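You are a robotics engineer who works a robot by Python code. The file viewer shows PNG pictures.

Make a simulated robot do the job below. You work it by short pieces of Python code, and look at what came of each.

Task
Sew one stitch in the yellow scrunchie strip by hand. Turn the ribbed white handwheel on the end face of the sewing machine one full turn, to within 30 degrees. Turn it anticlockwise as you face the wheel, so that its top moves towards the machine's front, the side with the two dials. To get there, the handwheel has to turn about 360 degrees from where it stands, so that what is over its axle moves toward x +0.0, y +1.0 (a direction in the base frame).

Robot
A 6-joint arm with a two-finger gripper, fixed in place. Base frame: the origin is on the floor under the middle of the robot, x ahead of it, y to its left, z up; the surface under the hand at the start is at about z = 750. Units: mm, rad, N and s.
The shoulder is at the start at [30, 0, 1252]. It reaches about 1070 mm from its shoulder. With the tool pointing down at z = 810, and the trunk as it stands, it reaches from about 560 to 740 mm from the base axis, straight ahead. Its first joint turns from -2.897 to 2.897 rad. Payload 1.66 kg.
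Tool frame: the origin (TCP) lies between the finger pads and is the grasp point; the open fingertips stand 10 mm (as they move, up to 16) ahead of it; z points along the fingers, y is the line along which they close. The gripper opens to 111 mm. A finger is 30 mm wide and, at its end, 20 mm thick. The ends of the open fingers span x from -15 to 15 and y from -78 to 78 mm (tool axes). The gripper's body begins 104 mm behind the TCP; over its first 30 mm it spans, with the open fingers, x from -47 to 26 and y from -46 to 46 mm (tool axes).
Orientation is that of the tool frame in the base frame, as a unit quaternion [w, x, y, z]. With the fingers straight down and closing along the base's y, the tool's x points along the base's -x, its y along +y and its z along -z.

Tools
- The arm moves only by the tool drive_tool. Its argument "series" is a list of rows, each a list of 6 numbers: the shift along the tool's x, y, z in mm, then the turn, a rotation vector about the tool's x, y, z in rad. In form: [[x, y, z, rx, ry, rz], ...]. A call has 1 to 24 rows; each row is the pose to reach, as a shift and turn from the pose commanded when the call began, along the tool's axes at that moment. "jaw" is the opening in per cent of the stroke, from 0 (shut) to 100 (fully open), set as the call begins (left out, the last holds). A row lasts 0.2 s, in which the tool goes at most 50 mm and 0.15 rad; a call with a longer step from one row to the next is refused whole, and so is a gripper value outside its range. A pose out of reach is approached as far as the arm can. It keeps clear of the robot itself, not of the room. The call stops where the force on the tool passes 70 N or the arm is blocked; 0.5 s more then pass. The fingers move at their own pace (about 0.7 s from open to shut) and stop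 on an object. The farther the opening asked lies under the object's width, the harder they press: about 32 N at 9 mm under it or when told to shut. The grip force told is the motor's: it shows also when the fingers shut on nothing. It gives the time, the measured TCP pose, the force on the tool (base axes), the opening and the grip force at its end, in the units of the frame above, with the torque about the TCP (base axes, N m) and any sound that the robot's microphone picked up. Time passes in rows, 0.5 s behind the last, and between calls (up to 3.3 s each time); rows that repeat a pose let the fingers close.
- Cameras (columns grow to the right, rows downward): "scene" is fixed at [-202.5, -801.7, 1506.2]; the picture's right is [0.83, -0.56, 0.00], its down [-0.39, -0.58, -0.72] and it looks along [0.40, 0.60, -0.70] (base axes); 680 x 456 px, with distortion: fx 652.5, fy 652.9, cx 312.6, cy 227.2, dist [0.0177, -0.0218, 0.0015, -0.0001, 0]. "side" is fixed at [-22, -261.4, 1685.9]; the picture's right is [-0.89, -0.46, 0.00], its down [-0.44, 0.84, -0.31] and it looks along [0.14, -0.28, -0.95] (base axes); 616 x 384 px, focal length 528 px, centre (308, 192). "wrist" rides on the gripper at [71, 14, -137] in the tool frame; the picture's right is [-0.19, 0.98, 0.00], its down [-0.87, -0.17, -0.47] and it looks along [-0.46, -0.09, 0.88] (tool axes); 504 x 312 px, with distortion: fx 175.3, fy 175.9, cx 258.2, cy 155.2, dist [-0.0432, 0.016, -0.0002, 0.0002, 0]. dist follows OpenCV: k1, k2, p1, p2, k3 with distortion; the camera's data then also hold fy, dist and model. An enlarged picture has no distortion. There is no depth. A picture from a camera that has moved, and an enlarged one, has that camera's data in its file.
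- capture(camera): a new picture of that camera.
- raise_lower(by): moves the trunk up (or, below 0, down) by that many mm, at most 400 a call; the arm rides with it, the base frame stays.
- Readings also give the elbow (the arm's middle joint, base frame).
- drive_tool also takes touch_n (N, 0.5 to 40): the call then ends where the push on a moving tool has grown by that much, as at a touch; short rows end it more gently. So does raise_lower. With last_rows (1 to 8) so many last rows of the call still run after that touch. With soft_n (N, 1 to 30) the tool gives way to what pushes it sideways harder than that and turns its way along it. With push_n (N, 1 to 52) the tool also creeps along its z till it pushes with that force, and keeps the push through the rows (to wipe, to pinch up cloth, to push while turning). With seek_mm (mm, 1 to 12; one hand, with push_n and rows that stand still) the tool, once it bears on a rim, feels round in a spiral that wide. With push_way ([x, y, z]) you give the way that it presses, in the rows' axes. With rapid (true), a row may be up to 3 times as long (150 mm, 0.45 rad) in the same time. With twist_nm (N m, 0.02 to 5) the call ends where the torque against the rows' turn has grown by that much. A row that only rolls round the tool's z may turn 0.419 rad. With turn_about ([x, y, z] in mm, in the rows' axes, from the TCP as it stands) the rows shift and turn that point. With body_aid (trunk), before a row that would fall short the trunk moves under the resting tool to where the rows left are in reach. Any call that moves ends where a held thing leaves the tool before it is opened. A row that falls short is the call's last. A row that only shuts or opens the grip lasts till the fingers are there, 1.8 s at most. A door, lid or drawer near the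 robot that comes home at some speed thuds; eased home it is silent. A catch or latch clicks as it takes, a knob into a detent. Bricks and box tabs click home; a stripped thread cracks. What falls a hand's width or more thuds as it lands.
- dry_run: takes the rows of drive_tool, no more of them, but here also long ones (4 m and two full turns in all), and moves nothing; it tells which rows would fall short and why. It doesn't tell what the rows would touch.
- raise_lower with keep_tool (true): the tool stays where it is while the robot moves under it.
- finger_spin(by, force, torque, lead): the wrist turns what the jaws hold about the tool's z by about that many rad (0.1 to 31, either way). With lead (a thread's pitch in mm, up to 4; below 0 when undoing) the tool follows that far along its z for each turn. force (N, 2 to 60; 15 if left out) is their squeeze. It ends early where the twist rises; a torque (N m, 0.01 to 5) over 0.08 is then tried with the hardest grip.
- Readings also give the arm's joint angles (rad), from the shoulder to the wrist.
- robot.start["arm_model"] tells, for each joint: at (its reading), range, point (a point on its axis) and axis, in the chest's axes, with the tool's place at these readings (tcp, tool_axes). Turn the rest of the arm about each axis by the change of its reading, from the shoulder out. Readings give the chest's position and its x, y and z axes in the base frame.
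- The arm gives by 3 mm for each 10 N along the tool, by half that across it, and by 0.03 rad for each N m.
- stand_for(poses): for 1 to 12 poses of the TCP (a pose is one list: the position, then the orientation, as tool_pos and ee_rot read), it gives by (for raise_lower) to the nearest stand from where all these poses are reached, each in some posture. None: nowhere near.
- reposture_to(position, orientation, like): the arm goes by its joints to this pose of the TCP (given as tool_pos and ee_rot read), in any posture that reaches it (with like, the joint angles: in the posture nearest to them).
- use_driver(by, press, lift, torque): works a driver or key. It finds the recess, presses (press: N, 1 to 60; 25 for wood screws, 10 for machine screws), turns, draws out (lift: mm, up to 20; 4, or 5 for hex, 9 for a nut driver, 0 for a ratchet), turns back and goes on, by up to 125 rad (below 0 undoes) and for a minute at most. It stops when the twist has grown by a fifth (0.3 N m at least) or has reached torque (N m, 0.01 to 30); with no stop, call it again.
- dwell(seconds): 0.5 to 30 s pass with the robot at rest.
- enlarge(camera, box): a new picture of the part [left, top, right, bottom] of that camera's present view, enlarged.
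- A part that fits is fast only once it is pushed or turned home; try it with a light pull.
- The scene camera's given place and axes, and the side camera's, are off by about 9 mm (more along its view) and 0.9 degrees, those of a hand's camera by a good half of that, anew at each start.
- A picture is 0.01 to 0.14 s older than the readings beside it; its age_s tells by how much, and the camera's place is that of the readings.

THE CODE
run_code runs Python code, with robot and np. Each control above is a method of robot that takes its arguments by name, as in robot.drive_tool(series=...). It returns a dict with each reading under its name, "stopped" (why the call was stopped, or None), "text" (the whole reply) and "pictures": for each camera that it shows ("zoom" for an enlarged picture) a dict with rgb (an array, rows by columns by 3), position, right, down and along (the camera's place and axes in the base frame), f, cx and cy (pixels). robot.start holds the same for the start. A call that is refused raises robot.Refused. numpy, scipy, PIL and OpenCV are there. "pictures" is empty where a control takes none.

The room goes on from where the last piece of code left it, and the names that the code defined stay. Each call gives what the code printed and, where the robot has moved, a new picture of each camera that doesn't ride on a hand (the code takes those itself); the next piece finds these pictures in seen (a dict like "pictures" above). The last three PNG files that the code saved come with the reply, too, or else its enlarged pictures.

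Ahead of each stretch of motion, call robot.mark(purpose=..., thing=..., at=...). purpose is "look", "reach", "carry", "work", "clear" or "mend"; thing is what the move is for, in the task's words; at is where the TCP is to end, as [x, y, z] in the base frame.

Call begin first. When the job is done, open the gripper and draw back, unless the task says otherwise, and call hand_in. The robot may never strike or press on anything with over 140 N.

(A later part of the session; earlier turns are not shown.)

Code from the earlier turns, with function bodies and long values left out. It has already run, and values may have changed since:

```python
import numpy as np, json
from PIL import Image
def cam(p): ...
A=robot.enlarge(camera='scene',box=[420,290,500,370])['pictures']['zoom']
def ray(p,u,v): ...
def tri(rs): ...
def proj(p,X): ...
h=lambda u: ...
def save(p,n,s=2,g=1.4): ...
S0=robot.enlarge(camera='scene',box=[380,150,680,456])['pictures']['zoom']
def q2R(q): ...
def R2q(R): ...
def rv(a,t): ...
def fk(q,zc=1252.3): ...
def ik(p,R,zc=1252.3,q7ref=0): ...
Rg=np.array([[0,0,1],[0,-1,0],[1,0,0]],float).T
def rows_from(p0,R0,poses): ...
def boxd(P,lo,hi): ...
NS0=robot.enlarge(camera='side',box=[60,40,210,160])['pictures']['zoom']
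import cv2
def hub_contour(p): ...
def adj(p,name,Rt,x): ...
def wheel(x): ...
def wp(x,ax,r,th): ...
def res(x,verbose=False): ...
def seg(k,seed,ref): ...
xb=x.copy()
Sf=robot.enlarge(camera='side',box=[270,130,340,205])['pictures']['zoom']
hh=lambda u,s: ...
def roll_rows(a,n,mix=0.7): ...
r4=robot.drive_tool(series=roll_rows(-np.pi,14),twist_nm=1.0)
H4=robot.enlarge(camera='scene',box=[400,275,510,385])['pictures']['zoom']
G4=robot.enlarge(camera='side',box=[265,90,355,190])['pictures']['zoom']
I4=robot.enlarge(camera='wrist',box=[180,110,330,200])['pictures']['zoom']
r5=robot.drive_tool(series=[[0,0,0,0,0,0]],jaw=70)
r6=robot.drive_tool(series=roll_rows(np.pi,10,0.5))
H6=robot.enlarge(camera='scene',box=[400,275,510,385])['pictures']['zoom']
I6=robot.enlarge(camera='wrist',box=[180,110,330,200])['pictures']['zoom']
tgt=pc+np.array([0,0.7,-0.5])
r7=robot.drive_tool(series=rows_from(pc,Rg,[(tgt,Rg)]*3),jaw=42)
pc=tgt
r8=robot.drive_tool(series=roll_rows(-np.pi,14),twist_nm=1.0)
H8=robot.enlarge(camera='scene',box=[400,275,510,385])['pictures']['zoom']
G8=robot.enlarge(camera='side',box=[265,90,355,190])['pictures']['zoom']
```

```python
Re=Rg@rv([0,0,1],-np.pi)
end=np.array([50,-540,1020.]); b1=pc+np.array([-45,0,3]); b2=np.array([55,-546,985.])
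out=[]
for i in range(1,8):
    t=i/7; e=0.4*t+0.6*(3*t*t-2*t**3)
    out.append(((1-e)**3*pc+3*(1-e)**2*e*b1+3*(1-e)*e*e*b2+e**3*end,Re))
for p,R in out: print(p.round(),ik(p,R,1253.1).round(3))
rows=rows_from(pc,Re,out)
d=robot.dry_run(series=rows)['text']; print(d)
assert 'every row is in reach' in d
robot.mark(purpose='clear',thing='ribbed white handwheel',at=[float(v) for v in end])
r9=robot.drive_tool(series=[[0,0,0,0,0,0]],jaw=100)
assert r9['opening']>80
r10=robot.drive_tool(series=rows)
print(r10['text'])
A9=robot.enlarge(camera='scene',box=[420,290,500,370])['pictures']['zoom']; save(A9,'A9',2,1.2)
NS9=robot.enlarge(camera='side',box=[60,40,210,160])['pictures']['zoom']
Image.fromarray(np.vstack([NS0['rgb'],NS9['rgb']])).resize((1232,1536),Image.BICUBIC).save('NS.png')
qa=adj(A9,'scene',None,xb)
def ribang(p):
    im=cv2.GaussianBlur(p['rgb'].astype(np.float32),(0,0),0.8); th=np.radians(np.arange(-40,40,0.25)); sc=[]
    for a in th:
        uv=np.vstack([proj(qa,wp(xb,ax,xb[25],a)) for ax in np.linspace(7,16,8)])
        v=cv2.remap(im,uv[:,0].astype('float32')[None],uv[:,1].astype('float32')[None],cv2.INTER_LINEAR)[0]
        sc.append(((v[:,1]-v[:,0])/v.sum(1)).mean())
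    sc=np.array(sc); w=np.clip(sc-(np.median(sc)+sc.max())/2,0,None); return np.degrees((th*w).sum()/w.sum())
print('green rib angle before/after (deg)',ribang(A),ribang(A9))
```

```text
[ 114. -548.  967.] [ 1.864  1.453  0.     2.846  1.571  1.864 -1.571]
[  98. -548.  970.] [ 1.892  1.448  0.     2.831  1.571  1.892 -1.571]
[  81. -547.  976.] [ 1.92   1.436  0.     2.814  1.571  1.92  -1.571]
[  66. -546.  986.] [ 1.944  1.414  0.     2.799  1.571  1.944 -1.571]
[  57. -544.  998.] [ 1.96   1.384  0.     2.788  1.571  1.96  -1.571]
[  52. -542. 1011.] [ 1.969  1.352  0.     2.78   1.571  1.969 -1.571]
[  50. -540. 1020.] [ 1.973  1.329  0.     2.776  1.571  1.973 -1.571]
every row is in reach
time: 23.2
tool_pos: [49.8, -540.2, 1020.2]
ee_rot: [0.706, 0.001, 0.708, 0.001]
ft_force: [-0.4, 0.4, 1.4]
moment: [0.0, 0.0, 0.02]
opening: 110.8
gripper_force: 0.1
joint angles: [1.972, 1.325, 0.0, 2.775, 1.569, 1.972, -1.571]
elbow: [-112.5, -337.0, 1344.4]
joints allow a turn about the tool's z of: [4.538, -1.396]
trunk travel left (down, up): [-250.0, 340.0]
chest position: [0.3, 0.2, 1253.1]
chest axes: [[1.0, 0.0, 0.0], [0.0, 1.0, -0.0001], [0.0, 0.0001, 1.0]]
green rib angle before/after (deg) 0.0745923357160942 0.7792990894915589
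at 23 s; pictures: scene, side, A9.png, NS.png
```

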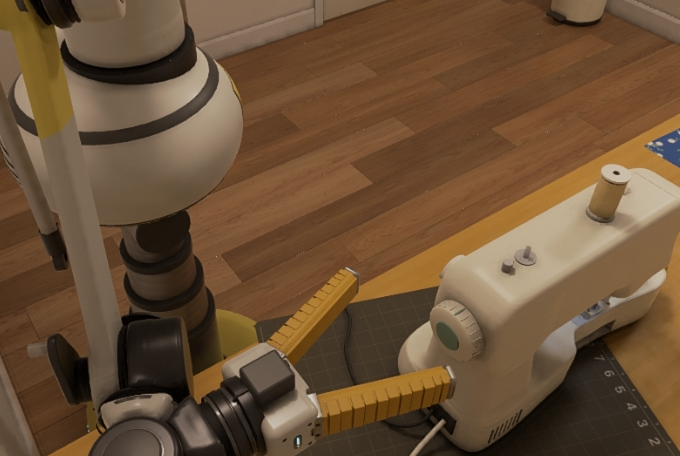

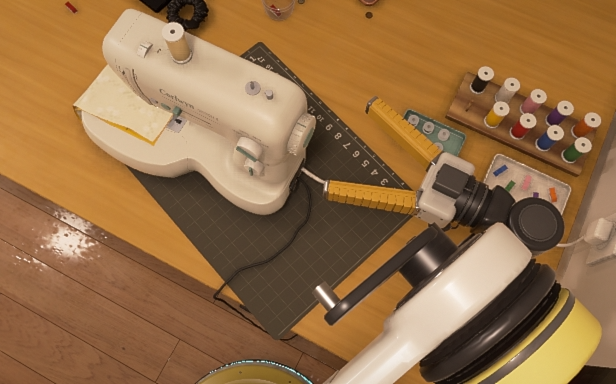

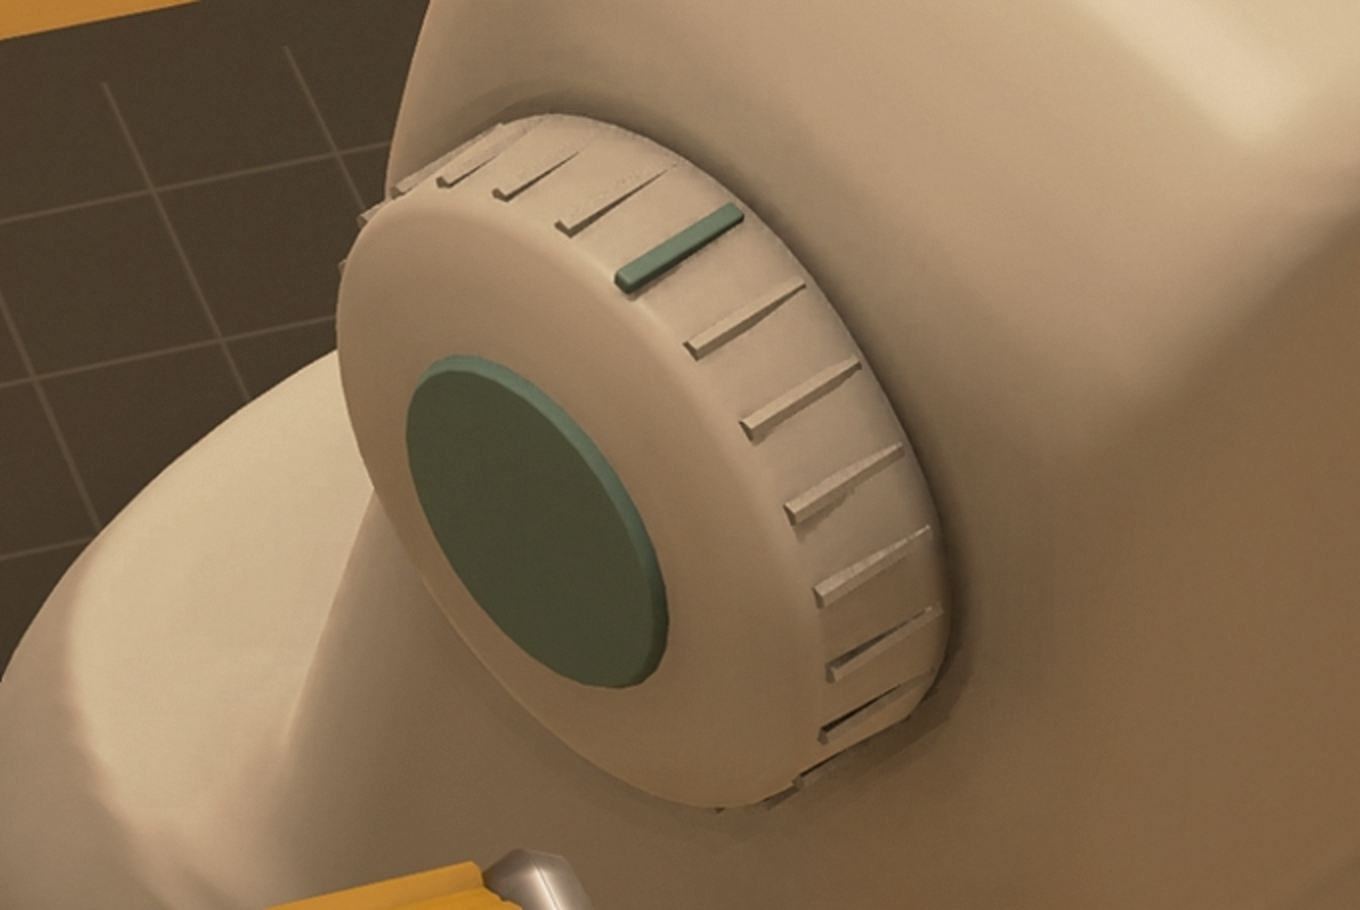

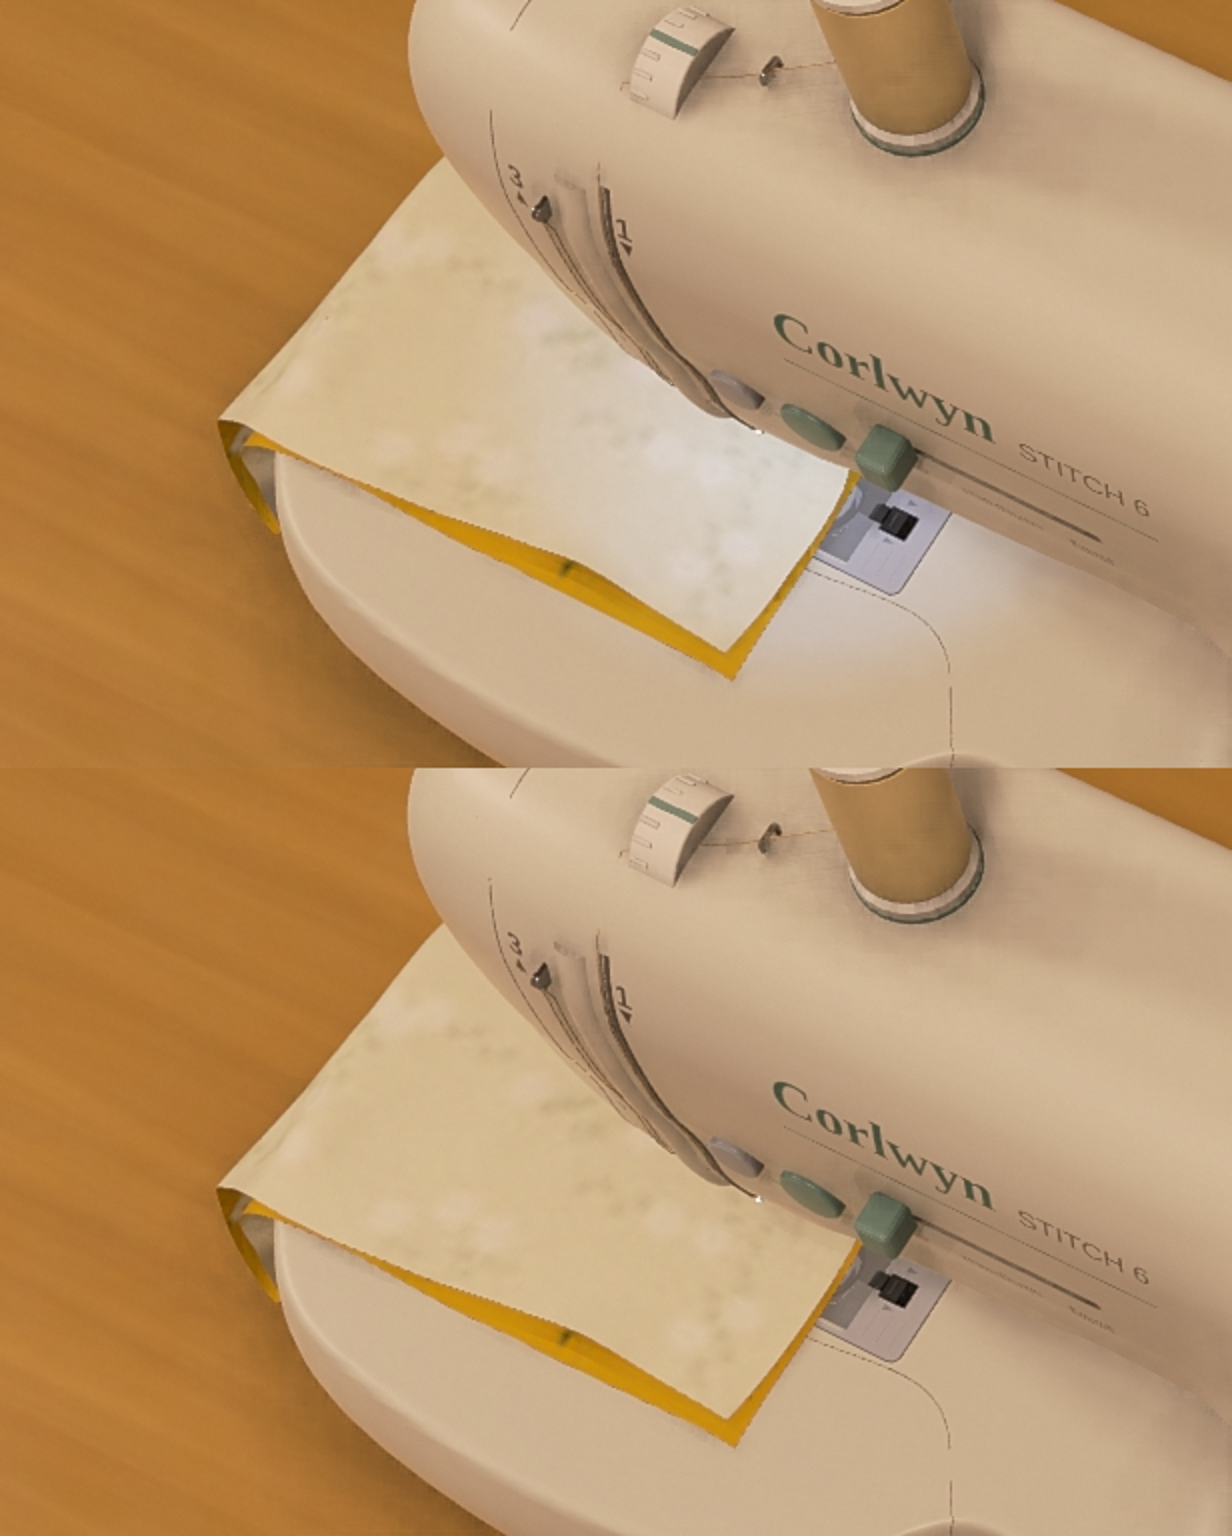

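```python
Sf9=robot.enlarge(camera='side',box=[270,130,340,205])['pictures']['zoom']
S9=robot.enlarge(camera='scene',box=[380,150,680,456])['pictures']['zoom']
a=np.hstack([Sf['rgb'][200:384,150:400],Sf9['rgb'][200:384,150:400]])
Image.fromarray(np.clip(a*1.6,0,255).astype('uint8')).resize((1500,552),Image.BICUBIC).save('sw.png')
b=np.hstack([S0['rgb'][150:455,240:680],S9['rgb'][150:455,240:680]])
Image.fromarray(np.clip(b*1.4,0,255).astype('uint8')).resize((1760,610),Image.BICUBIC).save('sc.png')
w9=robot.capture(camera='wrist')['pictures']['wrist']; save(w9,'w9',2,1.1)
```

```text
at 23 s; pictures: sw.png, sc.png, w9.png
```

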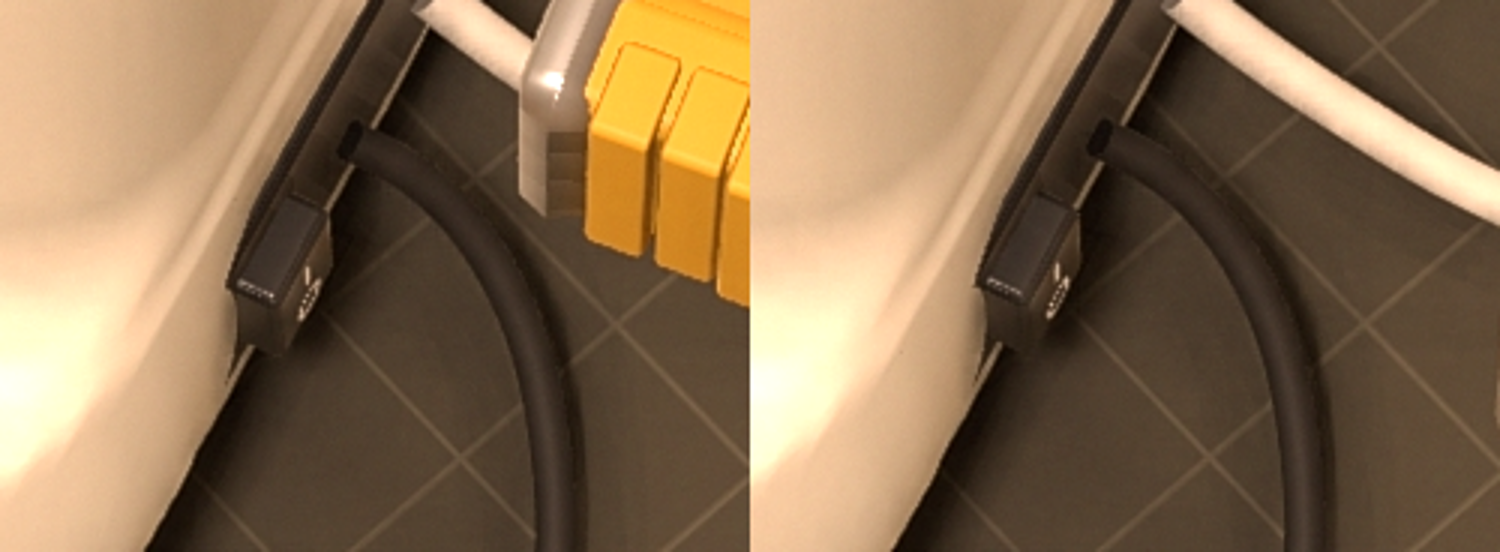

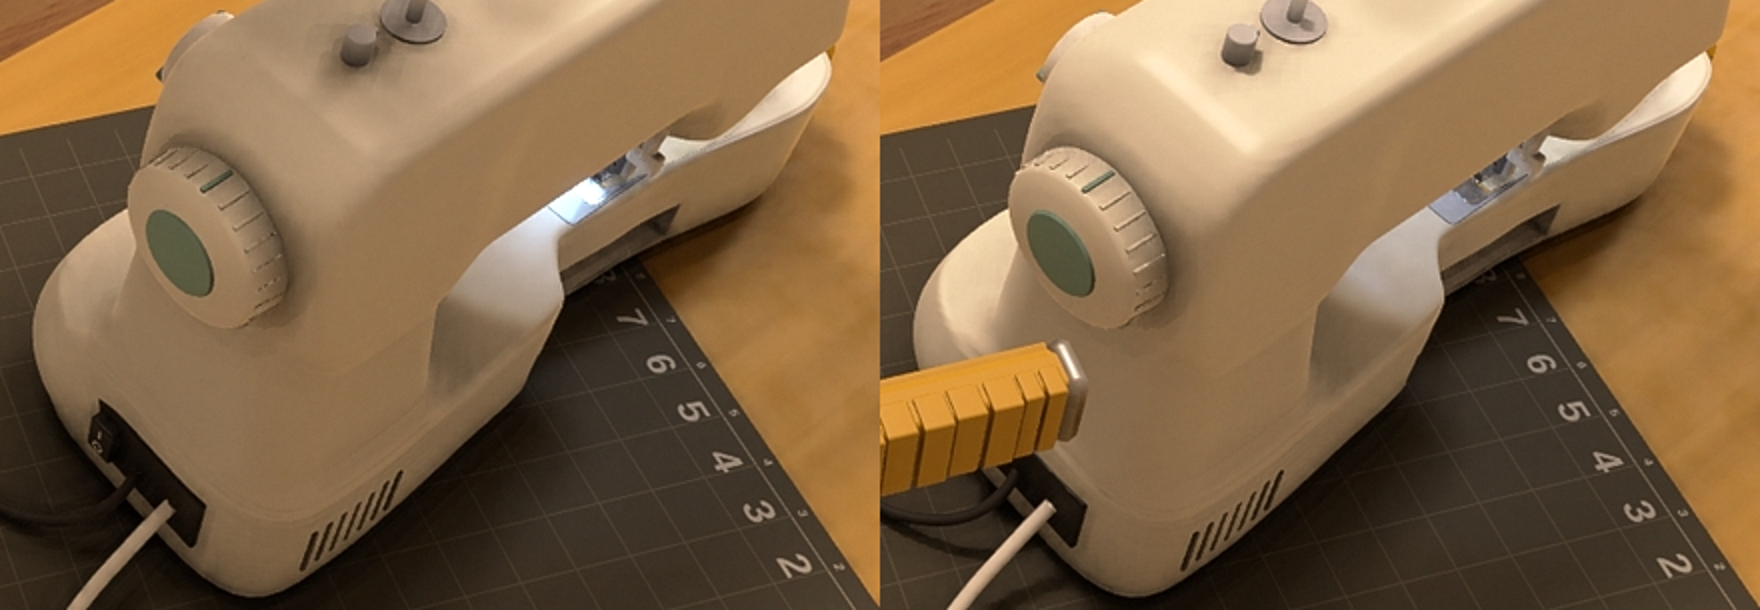

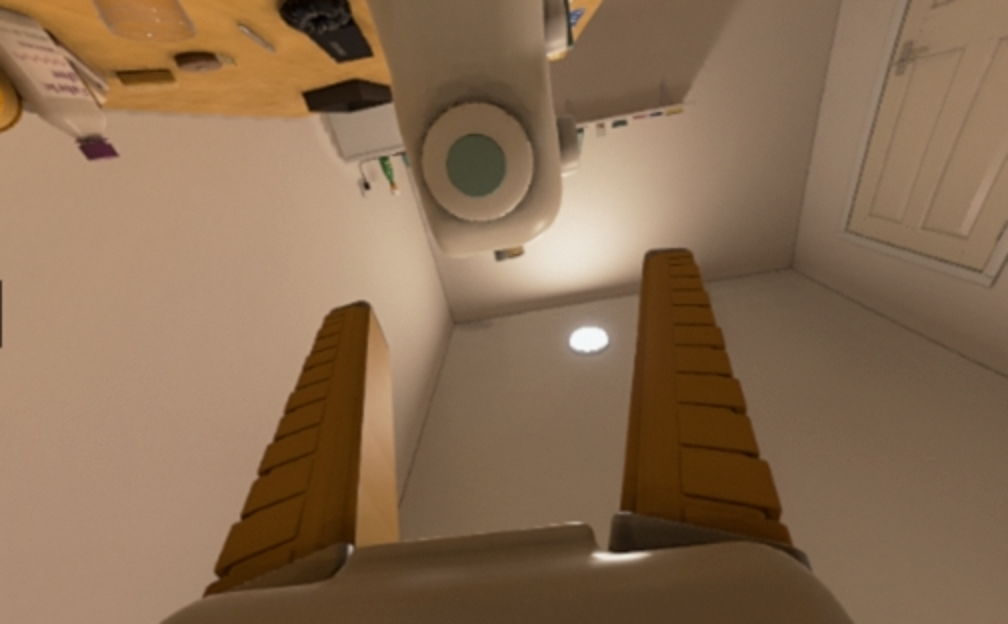

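Request:
hand_in()

```text
Handed in.
```

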